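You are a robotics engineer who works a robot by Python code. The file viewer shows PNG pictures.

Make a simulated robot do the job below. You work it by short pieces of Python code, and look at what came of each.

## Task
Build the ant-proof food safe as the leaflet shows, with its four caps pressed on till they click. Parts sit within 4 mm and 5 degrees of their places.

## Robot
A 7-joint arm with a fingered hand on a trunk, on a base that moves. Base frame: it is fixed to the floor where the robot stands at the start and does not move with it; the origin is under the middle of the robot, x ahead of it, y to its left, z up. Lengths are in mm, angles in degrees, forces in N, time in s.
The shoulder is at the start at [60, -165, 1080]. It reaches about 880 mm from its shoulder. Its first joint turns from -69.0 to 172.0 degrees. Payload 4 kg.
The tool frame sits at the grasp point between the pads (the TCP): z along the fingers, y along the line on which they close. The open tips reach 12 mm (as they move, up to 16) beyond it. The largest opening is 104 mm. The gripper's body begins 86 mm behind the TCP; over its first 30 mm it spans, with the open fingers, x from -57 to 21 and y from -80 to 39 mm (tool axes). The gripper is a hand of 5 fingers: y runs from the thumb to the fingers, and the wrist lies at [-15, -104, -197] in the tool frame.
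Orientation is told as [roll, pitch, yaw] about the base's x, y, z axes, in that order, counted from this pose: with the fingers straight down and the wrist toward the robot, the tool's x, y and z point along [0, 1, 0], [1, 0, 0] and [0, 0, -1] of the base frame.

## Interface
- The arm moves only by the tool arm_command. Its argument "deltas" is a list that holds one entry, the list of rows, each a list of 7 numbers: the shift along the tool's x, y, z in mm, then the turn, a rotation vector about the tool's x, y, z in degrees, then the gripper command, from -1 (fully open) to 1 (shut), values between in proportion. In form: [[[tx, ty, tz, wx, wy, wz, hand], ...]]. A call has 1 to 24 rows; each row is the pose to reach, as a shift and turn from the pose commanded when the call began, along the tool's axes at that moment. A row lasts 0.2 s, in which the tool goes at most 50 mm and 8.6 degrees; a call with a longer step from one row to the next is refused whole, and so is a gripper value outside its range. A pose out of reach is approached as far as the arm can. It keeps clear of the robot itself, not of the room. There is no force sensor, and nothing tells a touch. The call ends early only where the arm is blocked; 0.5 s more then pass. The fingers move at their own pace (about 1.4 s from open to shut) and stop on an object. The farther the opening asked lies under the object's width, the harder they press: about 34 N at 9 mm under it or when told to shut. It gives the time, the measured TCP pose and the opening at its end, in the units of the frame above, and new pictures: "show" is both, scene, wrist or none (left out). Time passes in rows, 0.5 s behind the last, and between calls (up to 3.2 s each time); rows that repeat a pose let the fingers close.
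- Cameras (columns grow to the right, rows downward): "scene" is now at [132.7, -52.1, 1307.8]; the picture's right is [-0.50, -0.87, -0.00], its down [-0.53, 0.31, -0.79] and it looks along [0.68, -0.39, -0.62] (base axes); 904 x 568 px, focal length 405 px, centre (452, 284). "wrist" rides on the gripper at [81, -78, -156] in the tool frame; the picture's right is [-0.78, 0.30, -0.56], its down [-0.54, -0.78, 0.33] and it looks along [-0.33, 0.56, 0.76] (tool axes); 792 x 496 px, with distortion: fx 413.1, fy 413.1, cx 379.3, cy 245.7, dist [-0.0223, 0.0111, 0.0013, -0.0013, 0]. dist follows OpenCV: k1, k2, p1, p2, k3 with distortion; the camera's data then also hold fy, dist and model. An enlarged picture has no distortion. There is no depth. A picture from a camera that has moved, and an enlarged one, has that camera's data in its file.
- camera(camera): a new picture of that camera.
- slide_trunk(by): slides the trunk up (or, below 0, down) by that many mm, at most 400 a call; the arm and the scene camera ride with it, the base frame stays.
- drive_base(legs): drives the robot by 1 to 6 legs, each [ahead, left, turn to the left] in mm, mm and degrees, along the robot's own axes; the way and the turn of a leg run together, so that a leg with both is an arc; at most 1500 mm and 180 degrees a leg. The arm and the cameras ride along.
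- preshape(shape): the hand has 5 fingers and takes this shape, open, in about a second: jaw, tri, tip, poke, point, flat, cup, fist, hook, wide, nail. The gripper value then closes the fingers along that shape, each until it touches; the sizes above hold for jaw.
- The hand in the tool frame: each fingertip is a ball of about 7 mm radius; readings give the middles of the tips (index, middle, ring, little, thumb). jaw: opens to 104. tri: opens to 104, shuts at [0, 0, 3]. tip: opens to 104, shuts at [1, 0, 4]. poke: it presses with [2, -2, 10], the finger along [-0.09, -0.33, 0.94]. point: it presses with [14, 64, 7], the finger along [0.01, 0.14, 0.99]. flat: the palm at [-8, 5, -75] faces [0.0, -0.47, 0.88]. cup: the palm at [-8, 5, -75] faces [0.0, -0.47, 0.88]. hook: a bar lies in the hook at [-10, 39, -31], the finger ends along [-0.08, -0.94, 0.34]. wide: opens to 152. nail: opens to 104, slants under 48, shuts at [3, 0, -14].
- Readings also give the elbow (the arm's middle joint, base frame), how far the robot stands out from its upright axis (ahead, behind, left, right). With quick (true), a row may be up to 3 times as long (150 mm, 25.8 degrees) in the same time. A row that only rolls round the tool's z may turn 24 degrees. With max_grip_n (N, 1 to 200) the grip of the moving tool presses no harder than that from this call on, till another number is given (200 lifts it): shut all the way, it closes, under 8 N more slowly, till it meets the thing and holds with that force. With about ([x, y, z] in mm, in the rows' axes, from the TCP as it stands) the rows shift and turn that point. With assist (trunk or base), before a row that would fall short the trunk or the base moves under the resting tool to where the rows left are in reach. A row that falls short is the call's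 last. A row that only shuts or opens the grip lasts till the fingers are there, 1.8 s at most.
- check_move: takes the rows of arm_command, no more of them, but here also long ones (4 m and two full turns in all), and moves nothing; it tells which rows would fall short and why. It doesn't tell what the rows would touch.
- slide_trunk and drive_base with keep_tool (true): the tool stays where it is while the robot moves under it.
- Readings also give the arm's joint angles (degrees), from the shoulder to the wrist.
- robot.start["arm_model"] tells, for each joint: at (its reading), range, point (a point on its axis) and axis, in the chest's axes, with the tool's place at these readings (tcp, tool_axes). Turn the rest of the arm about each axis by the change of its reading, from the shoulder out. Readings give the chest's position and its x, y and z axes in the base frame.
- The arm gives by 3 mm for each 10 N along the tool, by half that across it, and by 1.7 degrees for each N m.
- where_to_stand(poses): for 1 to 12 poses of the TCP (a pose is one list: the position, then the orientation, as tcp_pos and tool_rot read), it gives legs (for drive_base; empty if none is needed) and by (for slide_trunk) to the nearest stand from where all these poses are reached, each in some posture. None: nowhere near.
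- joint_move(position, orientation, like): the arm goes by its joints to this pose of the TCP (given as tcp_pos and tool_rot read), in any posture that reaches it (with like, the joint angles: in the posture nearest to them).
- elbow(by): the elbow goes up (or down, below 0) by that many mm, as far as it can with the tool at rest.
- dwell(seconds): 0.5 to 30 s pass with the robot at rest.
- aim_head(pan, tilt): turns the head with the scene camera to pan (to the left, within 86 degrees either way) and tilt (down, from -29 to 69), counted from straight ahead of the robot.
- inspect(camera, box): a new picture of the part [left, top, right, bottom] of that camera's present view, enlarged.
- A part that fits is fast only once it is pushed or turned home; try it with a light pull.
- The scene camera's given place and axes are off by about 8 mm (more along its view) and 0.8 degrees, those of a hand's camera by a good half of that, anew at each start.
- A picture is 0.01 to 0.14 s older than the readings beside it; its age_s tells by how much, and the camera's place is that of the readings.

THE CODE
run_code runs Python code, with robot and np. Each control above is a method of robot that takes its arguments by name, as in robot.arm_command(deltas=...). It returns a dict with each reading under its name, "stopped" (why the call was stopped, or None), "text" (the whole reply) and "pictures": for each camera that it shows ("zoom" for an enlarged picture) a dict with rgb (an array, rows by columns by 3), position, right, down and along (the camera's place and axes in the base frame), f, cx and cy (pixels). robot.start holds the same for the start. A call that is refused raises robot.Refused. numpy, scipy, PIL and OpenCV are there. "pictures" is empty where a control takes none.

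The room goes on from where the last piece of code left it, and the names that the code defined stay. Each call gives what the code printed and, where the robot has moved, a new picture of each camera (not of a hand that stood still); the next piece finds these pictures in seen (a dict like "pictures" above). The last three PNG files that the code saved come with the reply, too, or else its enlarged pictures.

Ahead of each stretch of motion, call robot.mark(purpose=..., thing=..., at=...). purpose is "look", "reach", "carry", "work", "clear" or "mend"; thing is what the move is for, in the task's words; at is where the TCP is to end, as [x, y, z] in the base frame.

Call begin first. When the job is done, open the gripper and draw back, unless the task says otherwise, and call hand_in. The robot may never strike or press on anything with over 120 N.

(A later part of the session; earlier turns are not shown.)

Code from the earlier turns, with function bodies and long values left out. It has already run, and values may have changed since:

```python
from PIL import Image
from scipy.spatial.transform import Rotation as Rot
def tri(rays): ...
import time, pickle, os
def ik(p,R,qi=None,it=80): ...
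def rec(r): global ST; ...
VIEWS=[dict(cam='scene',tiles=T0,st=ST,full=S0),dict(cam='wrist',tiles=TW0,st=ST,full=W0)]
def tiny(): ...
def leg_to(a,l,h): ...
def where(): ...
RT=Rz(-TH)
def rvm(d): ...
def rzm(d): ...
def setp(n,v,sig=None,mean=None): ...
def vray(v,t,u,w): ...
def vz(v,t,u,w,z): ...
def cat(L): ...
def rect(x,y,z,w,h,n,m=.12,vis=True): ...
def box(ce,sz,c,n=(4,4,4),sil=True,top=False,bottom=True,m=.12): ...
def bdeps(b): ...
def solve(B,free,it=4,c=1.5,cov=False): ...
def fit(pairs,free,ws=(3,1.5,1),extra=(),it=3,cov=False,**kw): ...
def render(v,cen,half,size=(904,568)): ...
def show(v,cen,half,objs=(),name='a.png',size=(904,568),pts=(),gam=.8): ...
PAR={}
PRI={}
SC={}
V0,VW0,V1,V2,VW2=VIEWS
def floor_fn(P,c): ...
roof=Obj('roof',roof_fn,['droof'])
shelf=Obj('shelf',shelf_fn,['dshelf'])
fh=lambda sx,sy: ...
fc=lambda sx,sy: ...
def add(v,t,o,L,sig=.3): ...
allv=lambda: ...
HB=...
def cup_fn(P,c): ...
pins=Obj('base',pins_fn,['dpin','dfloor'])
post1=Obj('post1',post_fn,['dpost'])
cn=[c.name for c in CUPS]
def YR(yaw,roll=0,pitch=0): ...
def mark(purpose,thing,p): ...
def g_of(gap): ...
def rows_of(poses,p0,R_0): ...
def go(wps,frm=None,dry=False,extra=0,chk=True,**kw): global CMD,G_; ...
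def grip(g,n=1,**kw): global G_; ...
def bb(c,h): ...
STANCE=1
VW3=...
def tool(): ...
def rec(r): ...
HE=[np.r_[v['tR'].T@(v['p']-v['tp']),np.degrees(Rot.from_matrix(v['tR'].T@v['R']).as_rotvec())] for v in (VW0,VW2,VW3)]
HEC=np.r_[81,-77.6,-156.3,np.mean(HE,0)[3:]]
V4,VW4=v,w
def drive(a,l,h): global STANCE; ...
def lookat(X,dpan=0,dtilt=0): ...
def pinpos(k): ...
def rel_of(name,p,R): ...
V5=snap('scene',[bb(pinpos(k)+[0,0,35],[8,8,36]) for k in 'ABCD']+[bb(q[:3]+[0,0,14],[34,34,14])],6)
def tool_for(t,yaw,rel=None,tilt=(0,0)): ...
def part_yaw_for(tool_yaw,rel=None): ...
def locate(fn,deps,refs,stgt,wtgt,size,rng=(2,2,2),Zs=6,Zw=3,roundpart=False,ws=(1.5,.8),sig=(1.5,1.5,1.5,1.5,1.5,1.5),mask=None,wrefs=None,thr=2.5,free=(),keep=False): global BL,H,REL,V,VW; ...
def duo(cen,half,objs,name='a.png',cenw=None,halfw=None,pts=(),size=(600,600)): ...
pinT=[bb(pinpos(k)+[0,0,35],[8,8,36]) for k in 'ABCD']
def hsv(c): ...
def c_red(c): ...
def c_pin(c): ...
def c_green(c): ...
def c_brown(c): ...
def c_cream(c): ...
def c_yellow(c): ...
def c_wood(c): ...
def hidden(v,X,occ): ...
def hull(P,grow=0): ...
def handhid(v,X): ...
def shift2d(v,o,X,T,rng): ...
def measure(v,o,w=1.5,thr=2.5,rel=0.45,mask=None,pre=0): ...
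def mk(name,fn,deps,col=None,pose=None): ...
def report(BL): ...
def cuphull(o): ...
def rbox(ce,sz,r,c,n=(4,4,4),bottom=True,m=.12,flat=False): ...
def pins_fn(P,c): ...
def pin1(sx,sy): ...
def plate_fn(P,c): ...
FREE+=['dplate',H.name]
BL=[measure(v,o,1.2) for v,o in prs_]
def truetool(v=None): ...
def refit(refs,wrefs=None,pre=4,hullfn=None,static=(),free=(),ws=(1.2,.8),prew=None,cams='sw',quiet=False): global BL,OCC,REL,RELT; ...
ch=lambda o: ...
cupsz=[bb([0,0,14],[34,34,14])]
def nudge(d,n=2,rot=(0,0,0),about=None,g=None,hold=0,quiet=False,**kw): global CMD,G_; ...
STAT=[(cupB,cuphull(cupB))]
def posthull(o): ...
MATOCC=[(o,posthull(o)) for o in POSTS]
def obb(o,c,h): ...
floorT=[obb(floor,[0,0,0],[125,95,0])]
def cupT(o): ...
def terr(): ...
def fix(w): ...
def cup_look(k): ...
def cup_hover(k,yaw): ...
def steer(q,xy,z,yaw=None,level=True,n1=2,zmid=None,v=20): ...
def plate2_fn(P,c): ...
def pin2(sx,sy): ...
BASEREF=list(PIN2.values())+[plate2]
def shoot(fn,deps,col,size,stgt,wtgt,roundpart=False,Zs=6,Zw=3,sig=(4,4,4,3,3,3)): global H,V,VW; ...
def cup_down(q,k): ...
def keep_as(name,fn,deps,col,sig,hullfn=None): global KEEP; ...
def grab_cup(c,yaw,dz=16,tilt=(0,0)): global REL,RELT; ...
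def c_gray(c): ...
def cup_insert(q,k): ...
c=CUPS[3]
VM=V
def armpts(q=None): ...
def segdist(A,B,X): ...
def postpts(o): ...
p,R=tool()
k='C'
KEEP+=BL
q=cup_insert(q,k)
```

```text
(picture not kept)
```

```python
KEEP+=BL;FREE.append(H.name)
for b in HB:b['w']=.3
t0=time.time();old={k:PAR[k].copy() for k in PAR}
used=set(n for b in KEEP for n in bdeps(b))
for n in cn: PRI[n][1][2]=1
out=solve(KEEP+HB,[n for n in FREE+allv() if n in used],2,cov=True);print(out['n'],out['med'],time.time()-t0)
for k in ['scene','wrist','base','dpin','dplate','dfloor','droof','dshelf','dcup','dpost','floor','roof','shelf','post1','post2','post3','post4']: print(k,PAR[k],out['sd'][k])
print([PAR['s%d'%i] for i in range(STANCE+1)])
print(np.array([PAR['v%d'%v['id']] for v in VIEWS if v['cam']=='wrist' and 'v%d'%v['id'] in used]).round(2).tolist())
print(np.mean(HE,0),np.std(HE,0),HEC)
ta=show(VM,PAR['floor'][:3],45,[],'a.png');tb=show(V2,PAR['floor'][:3],45,[],'b.png');tc=show(VM,[985,-150,950],170,[],'c.png',(900,800))
```

```text
10156 0.24 17.80452609062195
scene [  0.42   0.52   0.03  -6.85   4.69 -14.25  -0.01] [0.02 0.05 0.05 0.62 0.47 0.58 0.04]
wrist [ 0.18  0.08 -0.09 -1.2  -2.36 11.54 -0.11] [0.06 0.06 0.07 0.66 0.63 0.6  0.04]
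base [820.8  377.42 867.34  92.19   0.     0.  ] [0.84 0.75 0.3  0.06 0.   0.  ]
dpin [10.03 68.86  1.22] [0.03 0.08 0.06]
dplate [299.57 239.51  12.     0.     0.     3.03] [0.26 0.22 0.   0.   0.   0.14]
dfloor [249.79 189.76 199.83 139.87  11.66] [0.22 0.17 0.17 0.12 0.04]
droof [249.52 190.   209.49 150.21  10.14 183.59 -70.13   8.65] [0.23 0.17 0.2  0.14 0.04 0.23 0.07 0.04]
dshelf [189.54 106.59] [0.17 0.1 ]
dcup [33.7  30.33 17.11 13.98  7.57 27.95] [0.03 0.03 0.03 0.02 0.01 0.04]
dpost [ 29.82 159.63   6.66   5.84   0.01   4.96   3.97  16.  ] [0.03 0.15 0.03 0.06 0.02 0.03 0.03 0.  ]
floor [ 763.06 -154.11  864.43    0.      0.      0.  ] [0.59 0.6  0.27 0.06 0.   0.  ]
roof [ 906.99 -382.69  865.64   -0.18    0.      0.  ] [0.7  0.7  0.26 0.06 0.   0.  ]
shelf [ 654.63 -398.39  862.77   93.55    0.      0.  ] [0.63 0.63 0.26 0.07 0.   0.  ]
post1 [ 753.2  -320.57  858.7     1.34    0.      0.  ] [0.62 0.62 0.27 0.11 0.   0.  ]
post2 [1074.02 -320.76  858.84  -18.53    0.      0.  ] [0.77 0.79 0.28 0.13 0.   0.  ]
post3 [ 962.17 -618.32  858.39  -54.88    0.      0.  ] [0.87 0.82 0.29 0.15 0.   0.  ]
post4 [ 902.49 -620.94  858.41   27.23    0.      0.  ] [0.85 0.79 0.28 0.17 0.   0.  ]
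[array([0.19, 0.09, 0.02]), array([0., 0., 0.]), array([-0.42,  0.25,  0.01]), array([-0.07,  0.25,  0.01]), array([-0.2 ,  0.48,  0.01]), array([-0.15,  0.31,  0.02]), array([-0.47,  0.45,  0.01]), array([-0.27,  0.25,  0.02]), array([-0.52,  0.5 ,  0.01])]
[[-0.05, -0.04, -0.07, 0.24, 0.2, 0.19], [0.02, -0.05, -0.01, -0.98, 1.06, 0.32], [0.01, 0.04, -0.05, -0.76, 0.57, 0.3], [0.27, -0.15, 0.22, -0.75, 0.96, 0.49], [-0.03, -0.12, -0.04, -1.47, -1.1, -0.28], [0.03, 0.05, -0.02, 0.45, -0.04, -0.03], [0.06, 0.01, 0.0, 0.06, 0.29, 0.86], [0.21, -0.16, 0.18, 0.09, 0.83, -0.22], [-0.05, 0.04, -0.04, 0.74, -0.89, 0.25], [-0.01, 0.22, -0.05, -0.07, -0.33, 0.18], [-0.05, -0.11, -0.01, 0.23, 1.67, -0.11], [-0.05, 0.04, -0.01, 0.65, -0.69, -0.34], [-0.0, -0.06, 0.03, 0.92, -0.79, -0.49], [-0.04, -0.06, -0.03, 1.0, -0.17, 0.04], [0.07, -0.01, 0.09, 0.19, 0.99, 0.94], [-0.01, 0.15, -0.05, 0.49, -1.01, -0.68], [-0.05, 0.04, 0.02, 0.29, -1.26, -0.37], [-0.0, -0.04, -0.03, 0.01, -1.67, 0.09]]
[  80.83  -77.59 -155.86  -38.55   38.53  143.64] [0.92 0.96 0.95 0.12 0.11 0.08] [  81.    -77.6  -156.3   -38.56   38.6   143.58]
at 123 s; pictures: a.png, b.png, c.png
```

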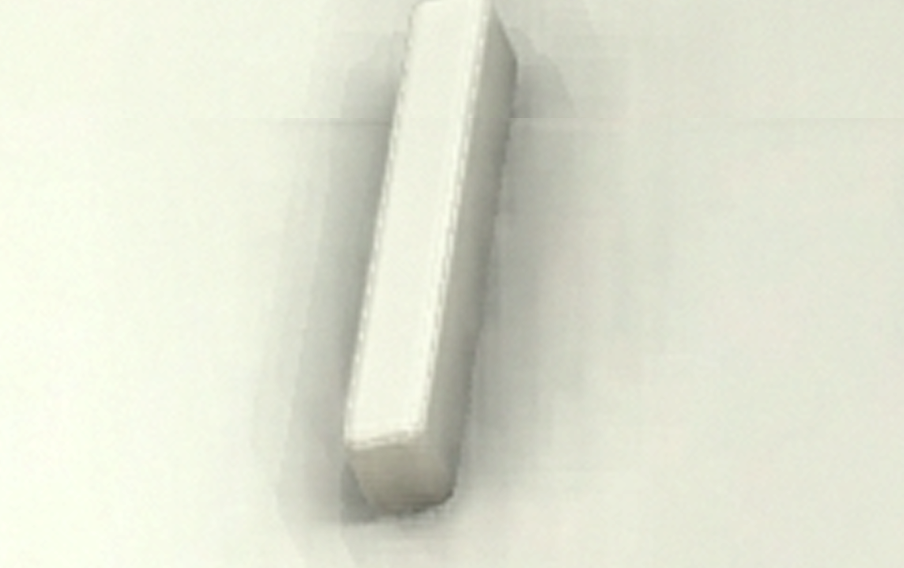

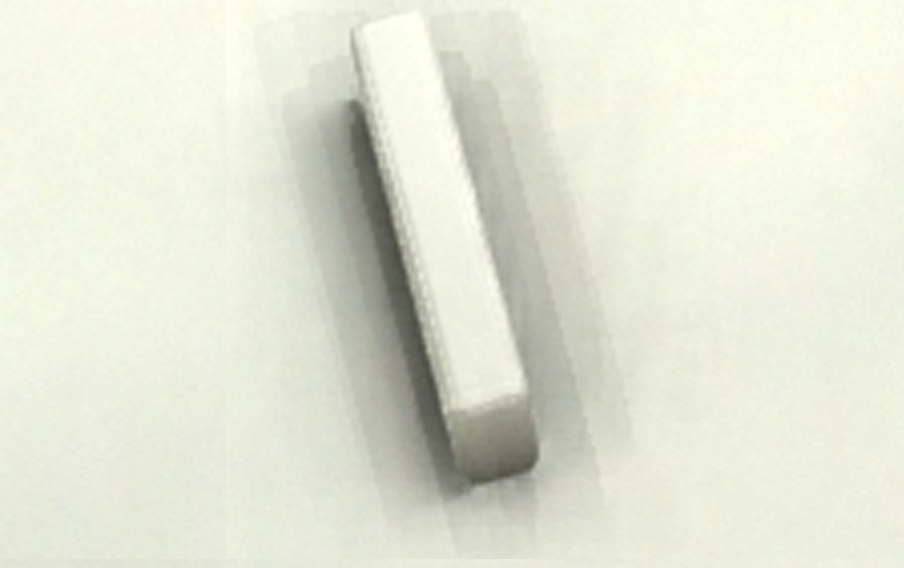

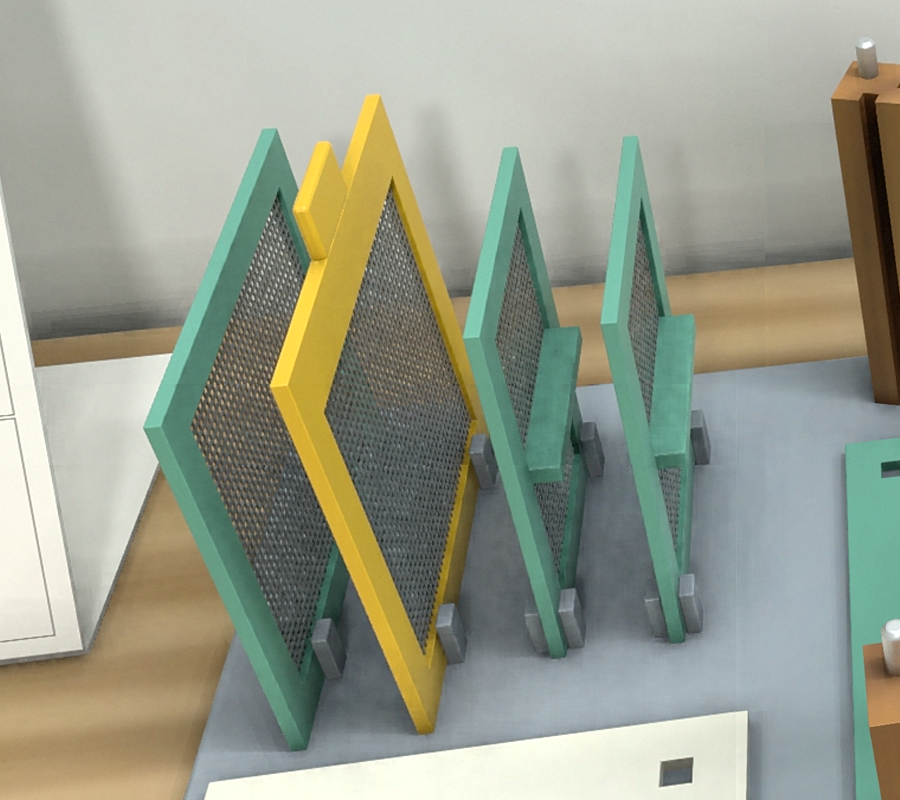

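```python
HET=np.r_[HEC[:3]+rvm(HEC[3:])@PAR['wrist'][3:6],np.degrees(Rot.from_matrix(rvm(HEC[3:])@rvm(PAR['wrist'][:3])).as_rotvec())]
zm=858.4
print('rib',tri([vray(VM,ta,345,443),vray(V2,tb,452,412)]),tri([vray(VM,ta,488,2),vray(V2,tb,420,12)]),vz(VM,ta,453,495,864.4),vz(VM,ta,517,70,864.4))
def rib_fn(d):
    def f(P,c):
        L,W,Hh=P[d];return rbox((0,0,Hh/2),(L,W,Hh),1.2,c,(6,2,2),flat=True,m=.2)
    return f
setp('drib',[50,8,12],3);setp('drib2',[50,8,12],3)
rib=mk('rib',rib_fn('drib'),['drib'],None,'floor');rib2=mk('rib2',rib_fn('drib2'),['drib2'],None,'shelf');OCC=[]
B_,out=fit([(v,rib) for v in (VM,V2,V0,VW2,VW0)]+[(v,rib2) for v in (VM,V2,V0,VW2,VW3,VW4)],['drib','drib2'],(1.5,1,.7));print(PAR['drib'],PAR['drib2'],report(B_))
td=show(V2,[985,-150,950],170,[],'b.png',(900,800));te=show(V5,[985,-150,950],190,[],'c.png',(900,800))
a=show(VM,PAR['floor'][:3],40,[rib],None,(450,500))['im'];b=show(VW4,PAR['shelf'][:3],40,[rib2],None,(450,500))['im'];Image.fromarray(np.hstack([a,b])).save('a.png')
```

```text
rib (array([ 739.15, -150.65,  877.04]), [np.float64(0.040535645314516915), np.float64(0.04053564531458142)]) (array([ 786.51, -157.61,  877.51]), [np.float64(0.398114384846329), np.float64(0.3981143848462847)]) [ 739.78 -157.36  864.4 ] [ 786.82 -157.36  864.4 ]
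[48.4   7.55 13.86] [48.96  7.74 13.94] [('s', 'rib', 20, 0.53), ('s', 'rib', 20, 0.48), ('s', 'rib', 20, 0.3), ('w', 'rib', 20, 1.01), ('w', 'rib', 20, 1.13), ('s', 'rib2', 20, 0.79), ('s', 'rib2', 20, 0.46), ('s', 'rib2', 19, 0.75), ('w', 'rib2', 17, 1.3), ('w', 'rib2', 7, 1.0), ('w', 'rib2', 17, 0.35)]
at 123 s; pictures: b.png, c.png, a.png
```

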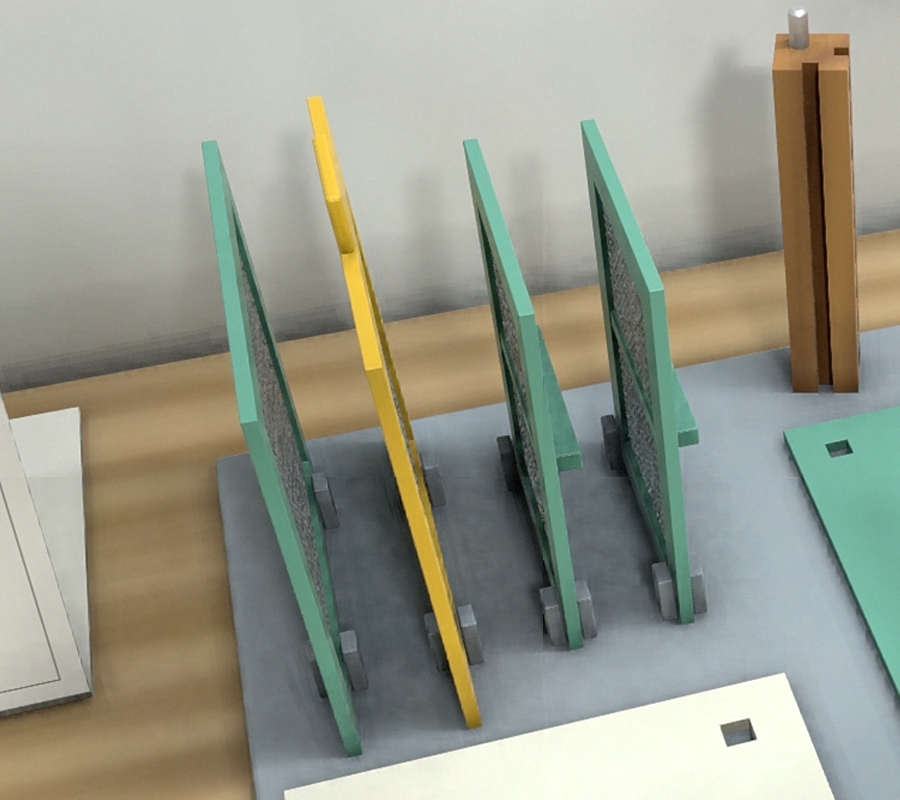

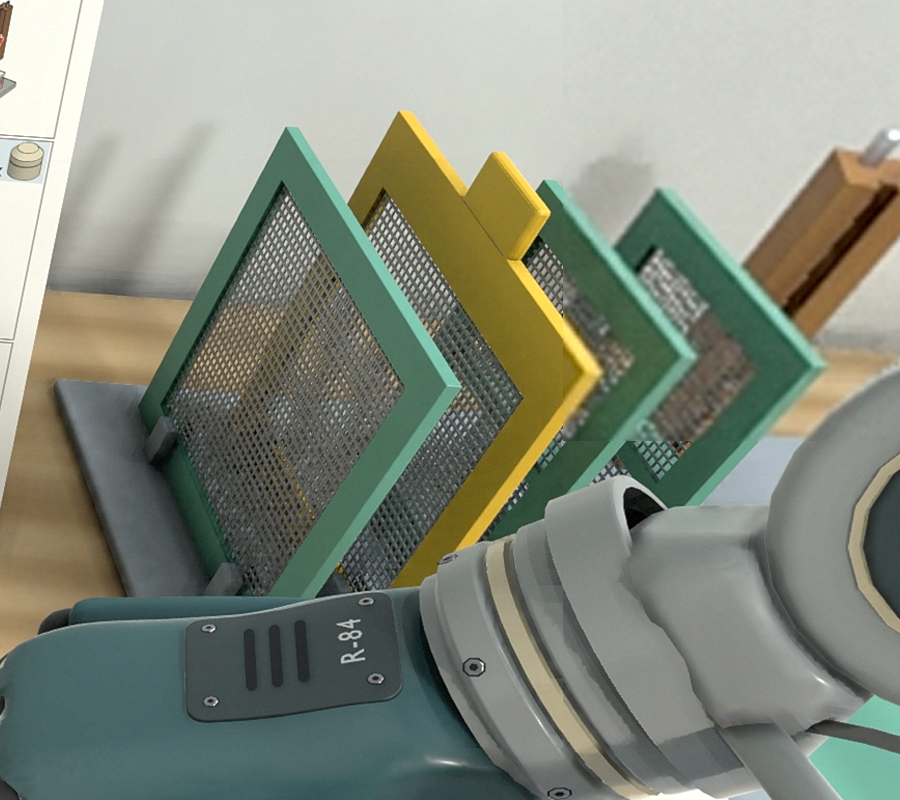

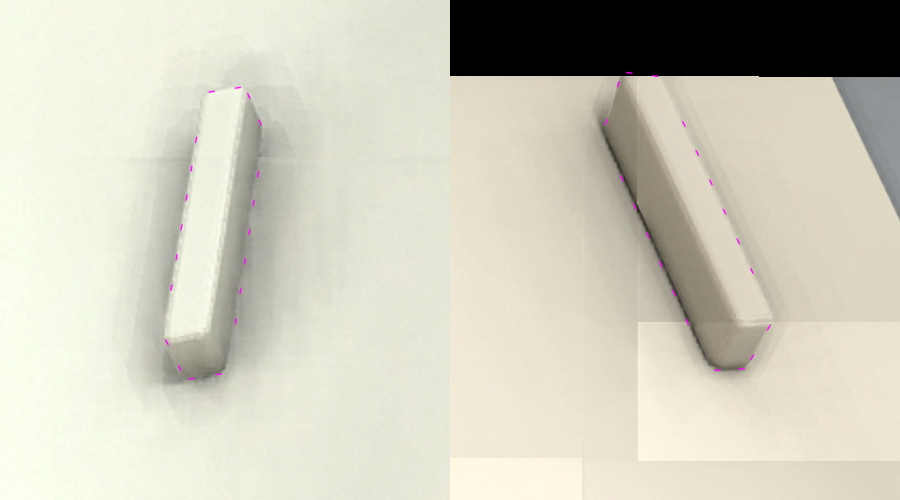

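```python
setp('cupC',np.r_[pinpos('C'),0,0,0],[1e3,1e3,1e3,1e-5,1,1]);cupC=mk('cupC',cup_fn,['dcup'],c_red);STAT.append((cupC,cuphull(cupC)))
p,R=tool();f0=PAR['floor'][:3].copy()
wps=[dict(p=p+[0,0,120],b=40),dict(p=[770,-30,1000],b=80,g=g_of(40),R=YR(90)),dict(p=f0+[0,0,110],g=g_of(30),b=35),dict(p=f0+[0,0,45],v=100)]
print(robot.check_move(deltas=[rows_of([(w['p'],w.get('R',YR(90) if i else R),0) for i,w in enumerate(wps)],p,R)])['text'])
C=np.array(ST['chest axes']).T;cp=np.array(ST['chest position'])
def ikw(pw,Rw,qi=None):
    C=np.array(ST['chest axes']).T;cp=np.array(ST['chest position']);return ik(C.T@(RT.T@pw-cp),C.T@RT.T@Rw,ST['joint angles'] if qi is None else qi)
qq,n,m=ikw(f0+[0,0,12.5],YR(90));P=armpts(qq);print(qq,n,m,P.round(0))
print(segdist(P[3],P[5],postpts(post1)).min(),segdist(P[5],P[6],postpts(post1)).min());tiny()
```

```text
every row is in reach
fingertips at the last pose, as now bent (base frame): [[647.0, -407.0, 906.0], [662.0, -414.0, 906.0], [661.0, -458.0, 976.0], [671.0, -464.0, 981.0], [624.0, -479.0, 907.0]]
[  22.47   82.65  -33.7    58.18  126.02  -87.25 -108.17] 3.9052042748388856e-13 27.74560144745145 [[ 337.  213. 1190.]
 [ 355.  146. 1190.]
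 [ 387.   49. 1178.]
 [ 479. -169. 1146.]
 [ 572. -211. 1123.]
 [ 778. -259. 1074.]
 [ 778. -225. 1030.]
 [ 763. -154.  877.]]
72.12708903224461 71.42624173866507
at 123 s; pictures: scene, wrist, t.png
```

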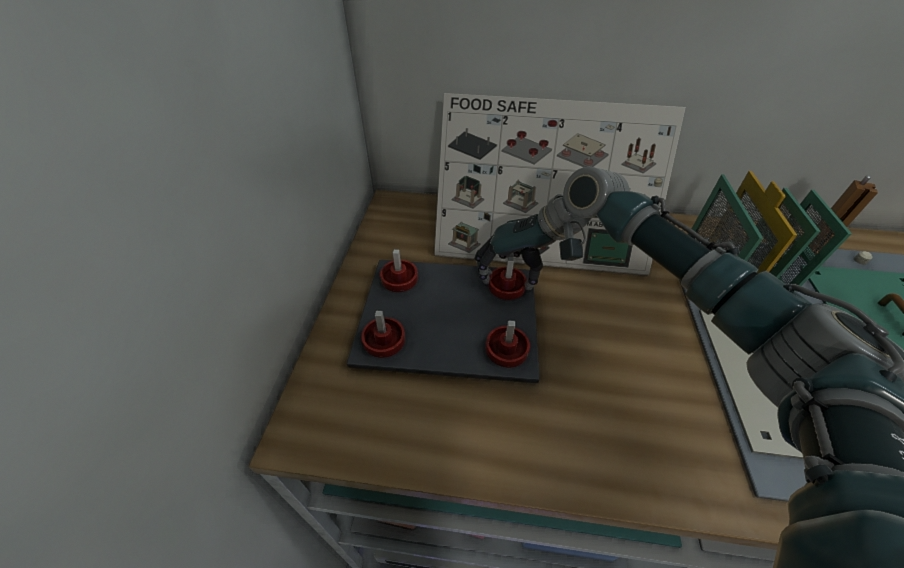

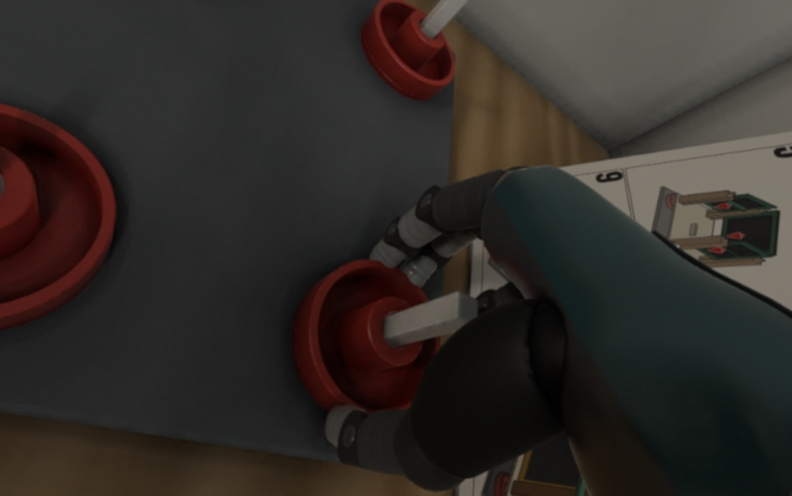

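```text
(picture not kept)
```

```python
def drive(a,l,h):
    global STANCE
    r=rec(robot.drive_base(legs=[leg_to(a,l,h)]));STANCE+=1
    setp('s%d'%STANCE,[-.2,.3,0.01],[.5,.5,.03]);SC[STANCE]=RT@np.array(ST['robot x, y, heading'][:2]+[0]);where();return r
mark('clear','fourth cup',p+[0,0,110])
grip(g_of(82))
mark('reach','floor plate',f0+[0,0,12.5])
go(wps)
old=PAR['floor'].copy();setp('floor2',old,[20,20,1e-5,10,1e-5,1e-5]);floor2=mk('floor2',floor_fn,['dfloor'],c_cream)
shoot(None,None,None,None,floorT+[obb(post1,[0,0,150],[50,50,60])],floorT,Zs=4,Zw=2)
refit([floor2,shelf,roof],[floor2],static=MATOCC,free=['floor2']);print(PAR['floor2']-old,terr(),truetool()[0]-PAR['floor2'][:3],ST['fingertips'])
duo(f0,170,[floor2,post1],'a.png')
```

```text
gap 81.7 tips [[9.2, 48.1, 4.2], [-9.0, 48.2, 3.5], [-24.7, -6.2, -56.3], [-37.1, -8.0, -62.9], [0.2, -49.5, 3.4]] tcp [895.65 279.7  882.56] None
t 129.1 tcp [ 763.25 -152.48  908.53] err [ 0.2   1.62 -0.9 ] rot err [ 0.06 -0.04  0.08] gap 28.6 q [44, 88, -56, 62, 130, -87, -106] elb z 1173.0
s:floor2:66:0.1 s:roof:25:0.5 w:floor2:29:0.1
views [-0.02  0.02 -0.05  0.67 -0.25  0.29] [-0.06  0.01  0.    0.77 -0.12 -0.98]
[ 0.34 -0.87  0.    0.05  0.    0.  ] (array([ 0.32, -0.37,  1.21]), array([-0.04, -0.03, -0.04])) [ 0.18  2.12 45.31] [[9.1, 21.5, 3.2], [-8.7, 21.9, 4.4], [-25.3, -7.5, -56.3], [-36.1, -9.1, -62.3], [-0.2, -21.9, 3.1]]
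at 129 s; pictures: scene, wrist, a.png
```

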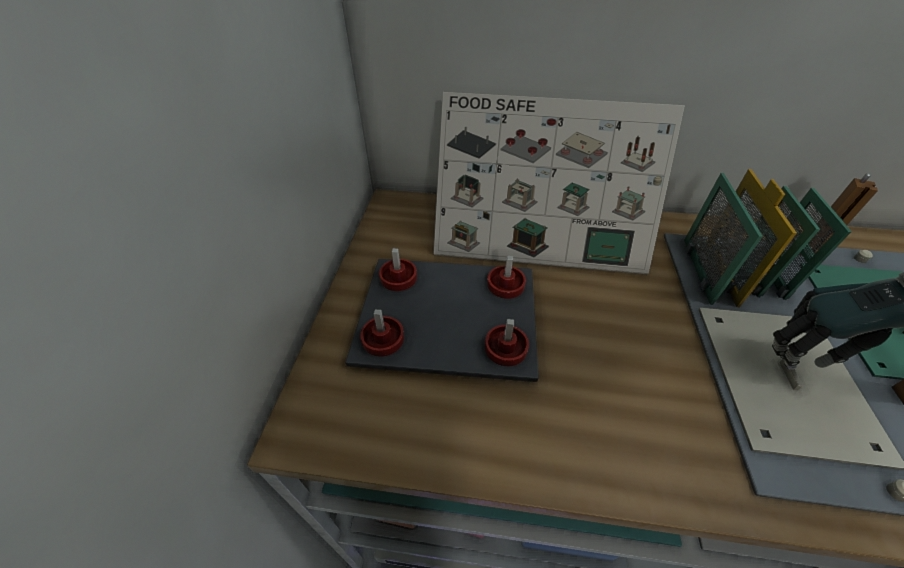

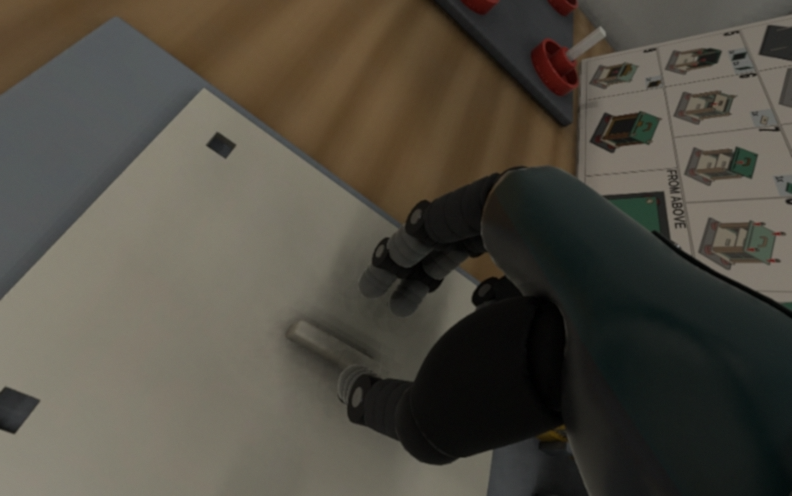

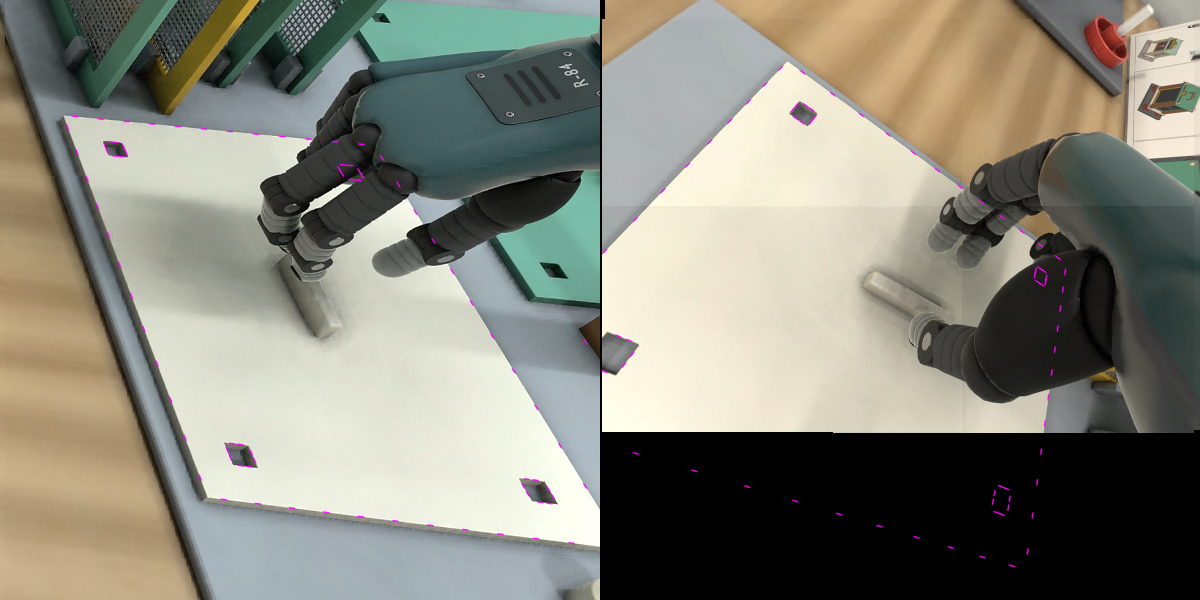

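```python
f0=PAR['floor2'][:3].copy()
go([dict(fix(dict(p=f0+[0,0,12.3],R=YR(90))),v=60)])
grip(1,max_grip_n=30)
RELT=REL=(YR(90).T@rzm(PAR['floor2'][3]),np.array([0,0,12.3]))
floorsz=[bb([0,0,0],[125,95,0])]
shoot(floor_fn,['dfloor'],c_cream,floorsz,[],[],Zs=4,Zw=2)
q=refit([roof]+BASEREF,[],static=MATOCC+STAT)
duo(f0+[0,0,10],45,[H],'a.png')
```

```text
t 130.2 tcp [ 764.11 -154.26  877.28] err [1.03 0.34 1.75] rot err [-0.11 -0.08 -0.07] gap 28.6 q [41, 86, -57, 60, 131, -85, -109] elb z 1159.9
gap 1.9 tips [[8.0, 7.4, 3.7], [-10.6, 6.5, 3.3], [-24.9, -7.3, -63.0], [-36.7, -7.0, -67.8], [-0.1, -8.6, 2.4]] tcp [ 763.77 -154.39  877.36] None
s:roof:27:0.7 s:pinA:33:1.0 s:pinB:33:2.0 s:pinC:34:1.5 s:pinD:34:0.8 s:plate2:93:1.4 s:h29:63:0.1 w:h29:29:0.2
views [-0.03  0.05 -0.05 -0.25 -0.55  0.14] [ 0.02 -0.03 -0.06  0.53 -0.65 -1.27]
part [ 763.37 -155.46  864.79    0.12   -0.06   -0.01] sd [0.22 0.26 0.3  0.04 0.05 0.05] in hand [-0.01 -1.04 14.03] moved [-0.01 -1.04  1.73] [ 0.   -0.   -0.06]
at 132 s; pictures: scene, wrist, a.png
```

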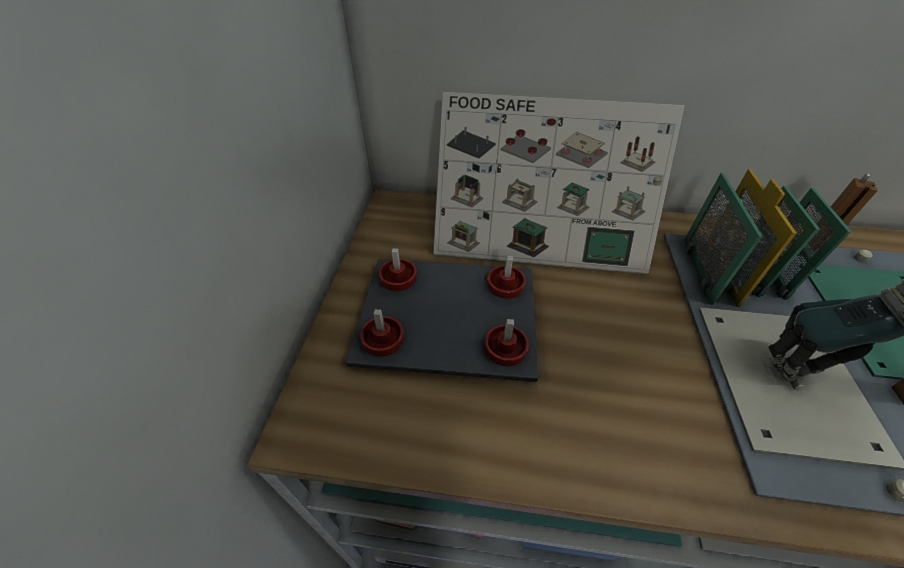

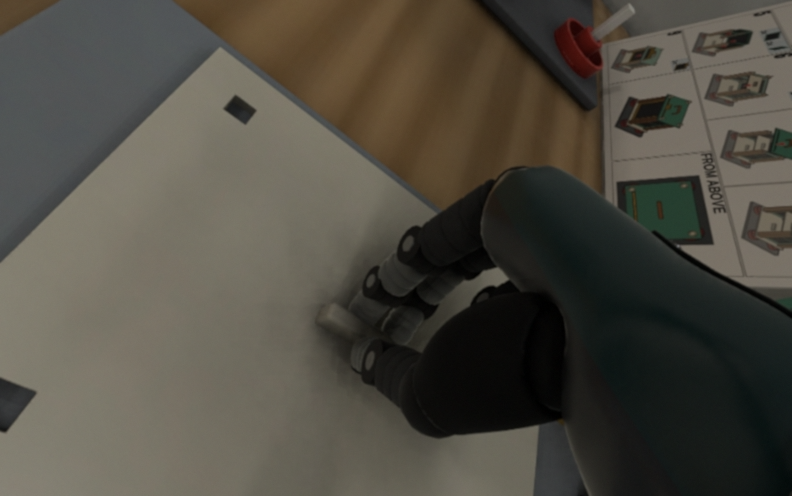

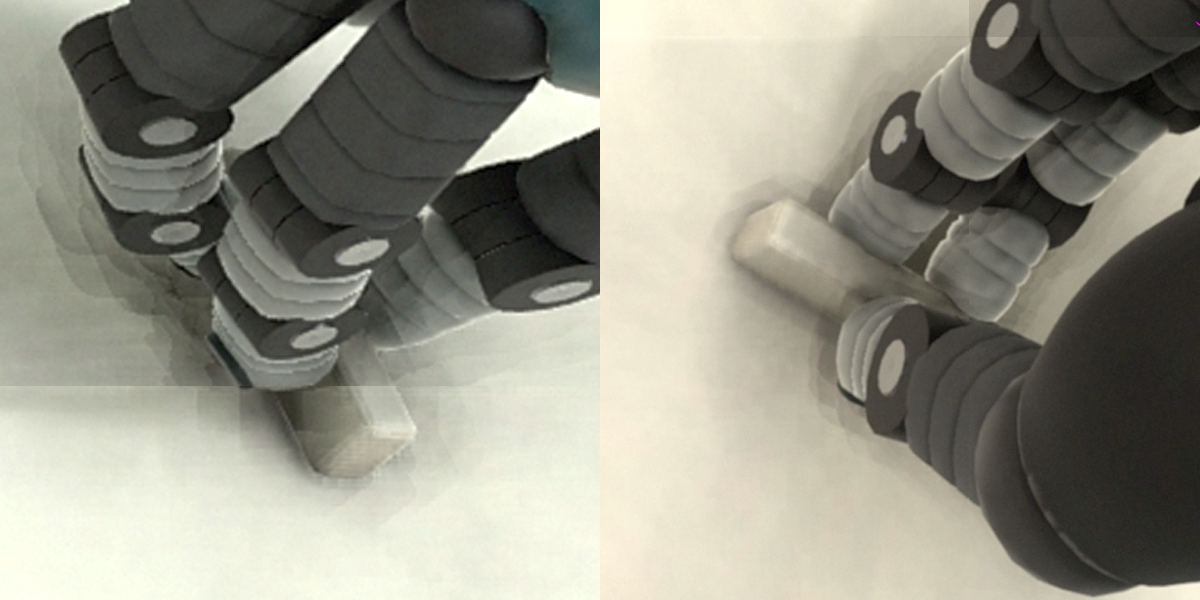

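```python
b0=PAR['base'].copy();BY=b0[3]-90   # the safe's yaw
mark('carry','floor plate',b0[:3]+[0,0,48])
p,R=tool()
go([dict(p=p+[-5,0,25],v=50)])
shoot(floor_fn,['dfloor'],c_cream,floorsz,[],[],Zs=4,Zw=2)
q=refit(BASEREF,[],static=MATOCC+STAT,pre=5)
duo(q[:3],170,[H],'a.png')
```

```text
t 133.9 tcp [ 756.13 -154.64  901.9 ] err [-2.64 -0.25 -0.46] rot err [ 0.05 -0.05 -0.03] gap 2.0 q [42, 89, -56, 63, 132, -86, -107] elb z 1177.6
s:pinA:33:1.1 s:pinB:33:1.6 s:pinC:34:1.1 s:pinD:34:0.8 s:plate2:96:1.6 s:h30:61:0.1 w:h30:29:0.2
views [-0.    0.04 -0.1  -0.15 -0.25  0.49] [ 0.03  0.   -0.13  2.05  0.63 -0.02]
part [ 758.57 -155.58  888.85    0.69   -2.09   -1.69] sd [0.27 0.25 0.35 0.04 0.05 0.05] in hand [-0.46 -1.17 14.07] moved [-0.45 -0.12  0.04] [ 2.07 -1.58 -0.55]
at 134 s; pictures: scene, wrist, a.png
```

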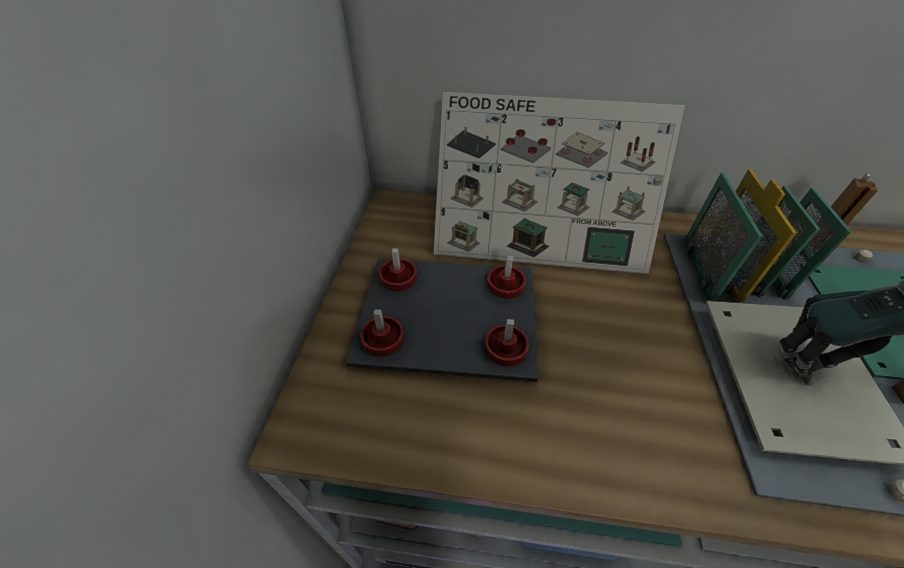

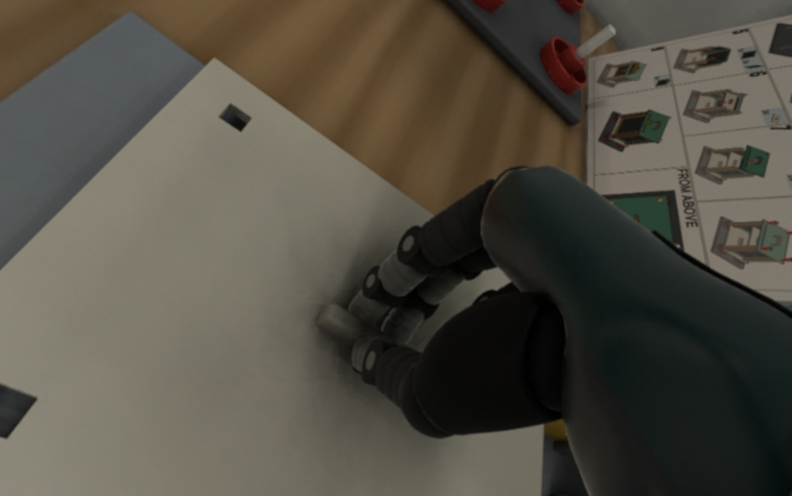

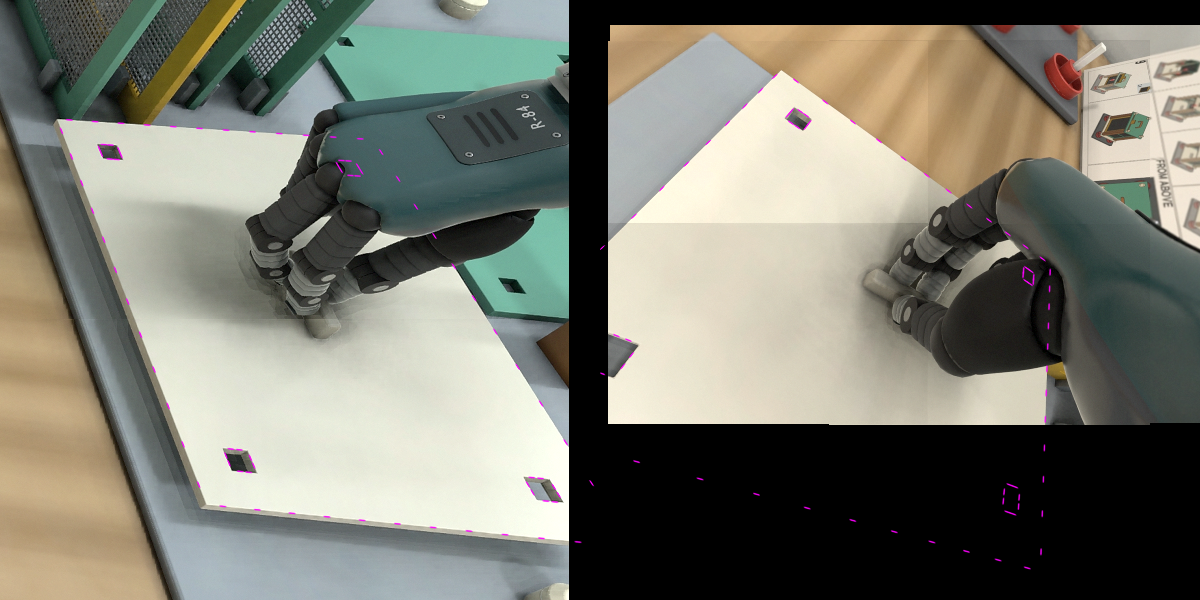

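```python
FT=6.0;PINH=68.9;PT_=b0[2]+PINH
fy=b0[3]-180
def floorhull(o):
    R,t=o.RT();return [hull(bb([0,0,-3],[125,95,3])@R.T+t,1)]
go([dict(tool_for([752,-150,955],q[3]),b=45,v=120),dict(tool_for([745,50,990],q[3]),b=90,v=180),dict(tool_for([b0[0],b0[1],990],fy),b=18,v=180),dict(tool_for([b0[0],b0[1],PT_+FT+12],fy),v=50)])
def floor_look():
    shoot(floor_fn,['dfloor'],c_cream,floorsz,pinT+[bb(b0[:3],[122,152,0])],[],Zs=5,Zw=2.5)
    q=refit(BASEREF,hullfn=floorhull,static=STAT,pre=5);R,t=H.RT()
    for k,(sx,sy) in dict(A=(-1,-1),B=(1,-1),C=(1,1),D=(-1,1)).items(): print(k,t+R@[sx*100,sy*70,-FT]-pinpos(k)-[0,0,PINH],end=' ')
    print();return q
q=floor_look()
show(V,q[:3]-[0,0,20],200,BASEREF+[H],'a.png');show(VW,q[:3],200,BASEREF+[H],'b.png');
```

```text
t 140.5 tcp [822.39 380.14 964.21] err [ 1.18  0.66 -3.17] rot err [ 0.08  0.02 -0.  ] gap 1.6 q [66, 34, -66, 110, 35, -97, 76] elb z 1075.4
s:pinB:5:0.3 s:plate2:49:0.1 s:h31:55:0.5 w:h31:23:0.8
views [ 0.02  0.04 -0.03 -0.15 -0.05  0.34] [-0.08 -0.18  0.17  2.26  2.99 -2.61]
part [817.8  377.06 949.87 -86.16  -1.34   1.42] sd [0.35 0.11 0.24 0.05 0.08 0.1 ] in hand [-1.39 -1.64 15.9 ] moved [-0.92 -0.47  1.83] [ 1.34  1.08 -1.79]
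A [-5.87 -2.44 11.76] B [-0.18 -2.08  6.8 ] C [-0.43  1.99  3.52] D [-6.12  1.63  8.48]
at 140 s; pictures: scene, wrist, a.png, b.png
```

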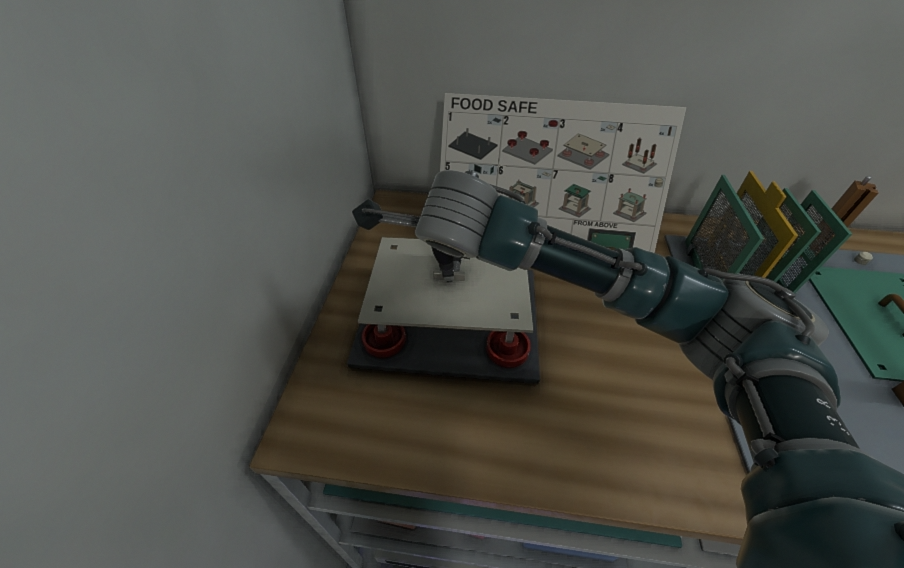

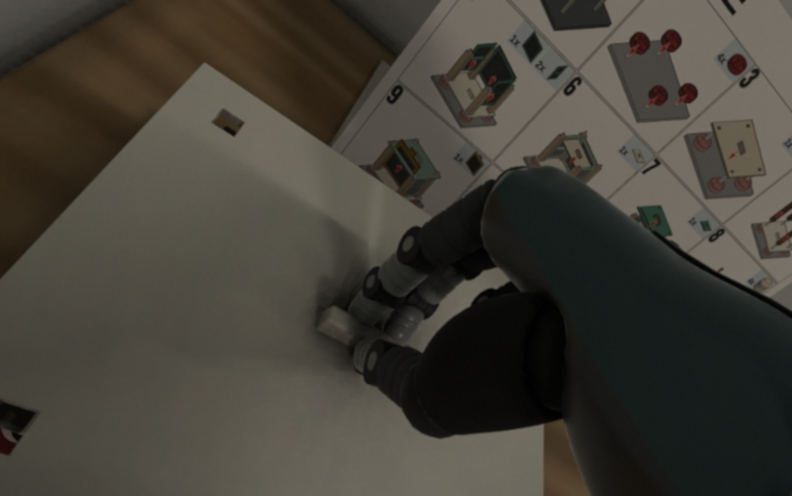

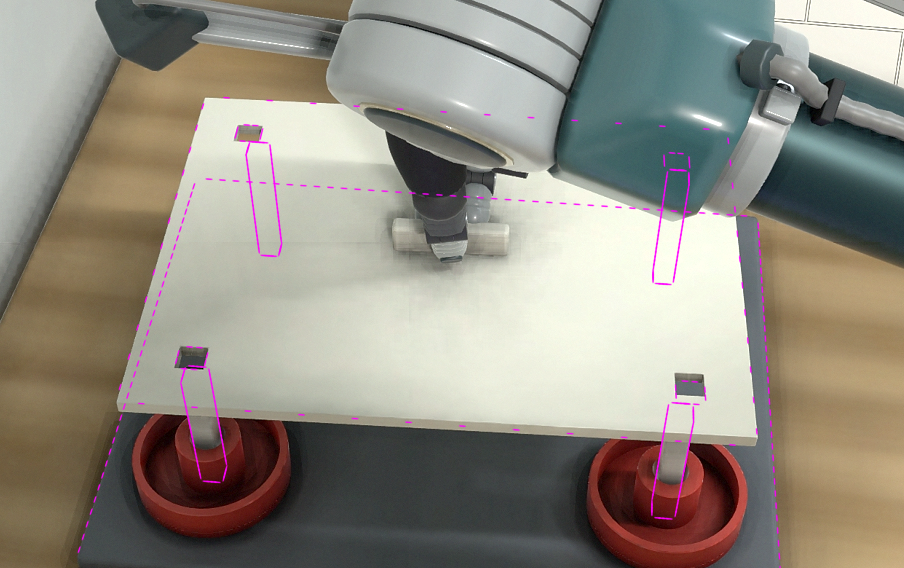

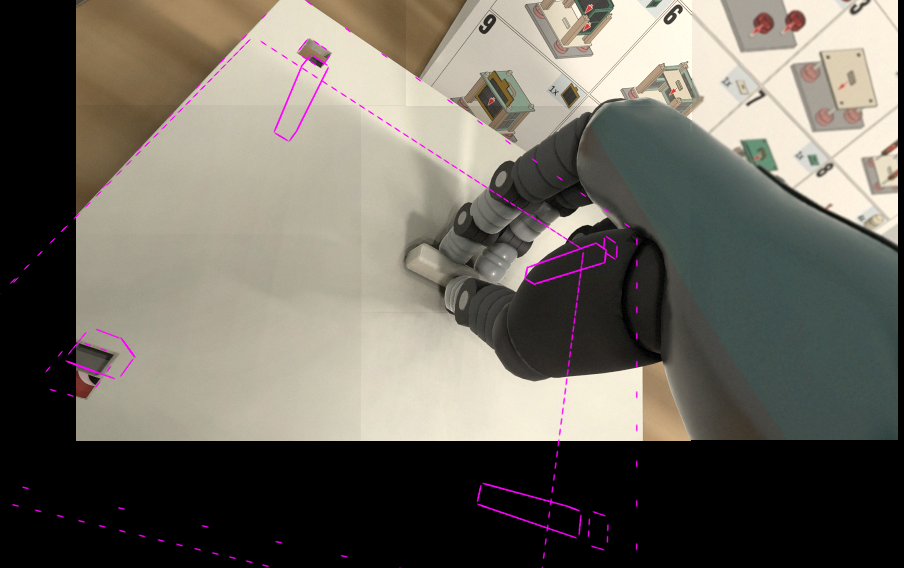

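```python
def floor3_fn(P,c):
    L,W,hx,hy,hs=P['dfloor'][:5];T=P['tfloor'][0]
    return cat([box((0,0,-T/2),(L,W,T),c,(24,18,0),top=True,m=.03)]+[rect(sx*hx/2,sy*hy/2,0,hs,hs,3,.25) for sx in(-1,1) for sy in(-1,1)])
setp('tfloor',[6],.5);H.fn=floor3_fn;H.deps=['dfloor','tfloor']
ta=render(V,q[:3]-[0,0,20],200)
PB=[];add(V,ta,H,[(fh(-1,1),(249,133)),(fh(-1,-1),(192,357.5)),(fh(1,-1),(689,385)),(fc(-1,1),(205,98)),(fc(-1,-1),(117,403)),(fc(1,-1),(757,437))])
print(solve(PB,[H.name],5),PAR[H.name])
def floor_rep():
    R,t=H.RT()
    for k,(sx,sy) in dict(A=(-1,-1),B=(1,-1),C=(1,1),D=(-1,1)).items(): print(k,t+R@[sx*100,sy*70,-FT]-pinpos(k)-[0,0,PINH],end=' ')
    print()
PAR['v%d'%VW['id']][:]=0
B_=[measure(VW,H,1.5,pre=5)];solve(B_,['v%d'%VW['id']],4,c=3)
q=refit(BASEREF,[],hullfn=floorhull,static=STAT,pre=0,ws=(2,1.2,.8),free=['tfloor']);floor_rep();print(PAR['tfloor'])
show(V,q[:3]-[0,0,20],200,BASEREF+[H],'a.png');show(VW,q[:3],200,[H],'b.png');
```

```text
{'n': 12, 'med': 0.39, 'inl': 1.0} [820.33 377.79 949.35 -86.09  -1.1    0.08]
s:pinA:1:3.2 s:pinB:9:0.5 s:plate2:49:0.2 s:h31:120:0.1 w:h31:47:0.2
views [ 0.02  0.04 -0.02 -0.13 -0.01  0.28] [-0.08  0.1  -0.1   0.37  1.42 -0.72]
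part [819.57 377.88 950.37 -86.05  -1.22   0.16] sd [0.31 0.09 0.21 0.05 0.05 0.06] in hand [-1.35 -1.86 14.12] moved [ 0.04 -0.22 -1.79] [-0.11 -0.88 -0.06]
A [-4.29 -1.85  9.9 ] B [ 1.85 -1.52  9.34] C [1.59 2.78 6.36] D [-4.55  2.45  6.92] 
[5.65]
at 140 s; pictures: a.png, b.png
```

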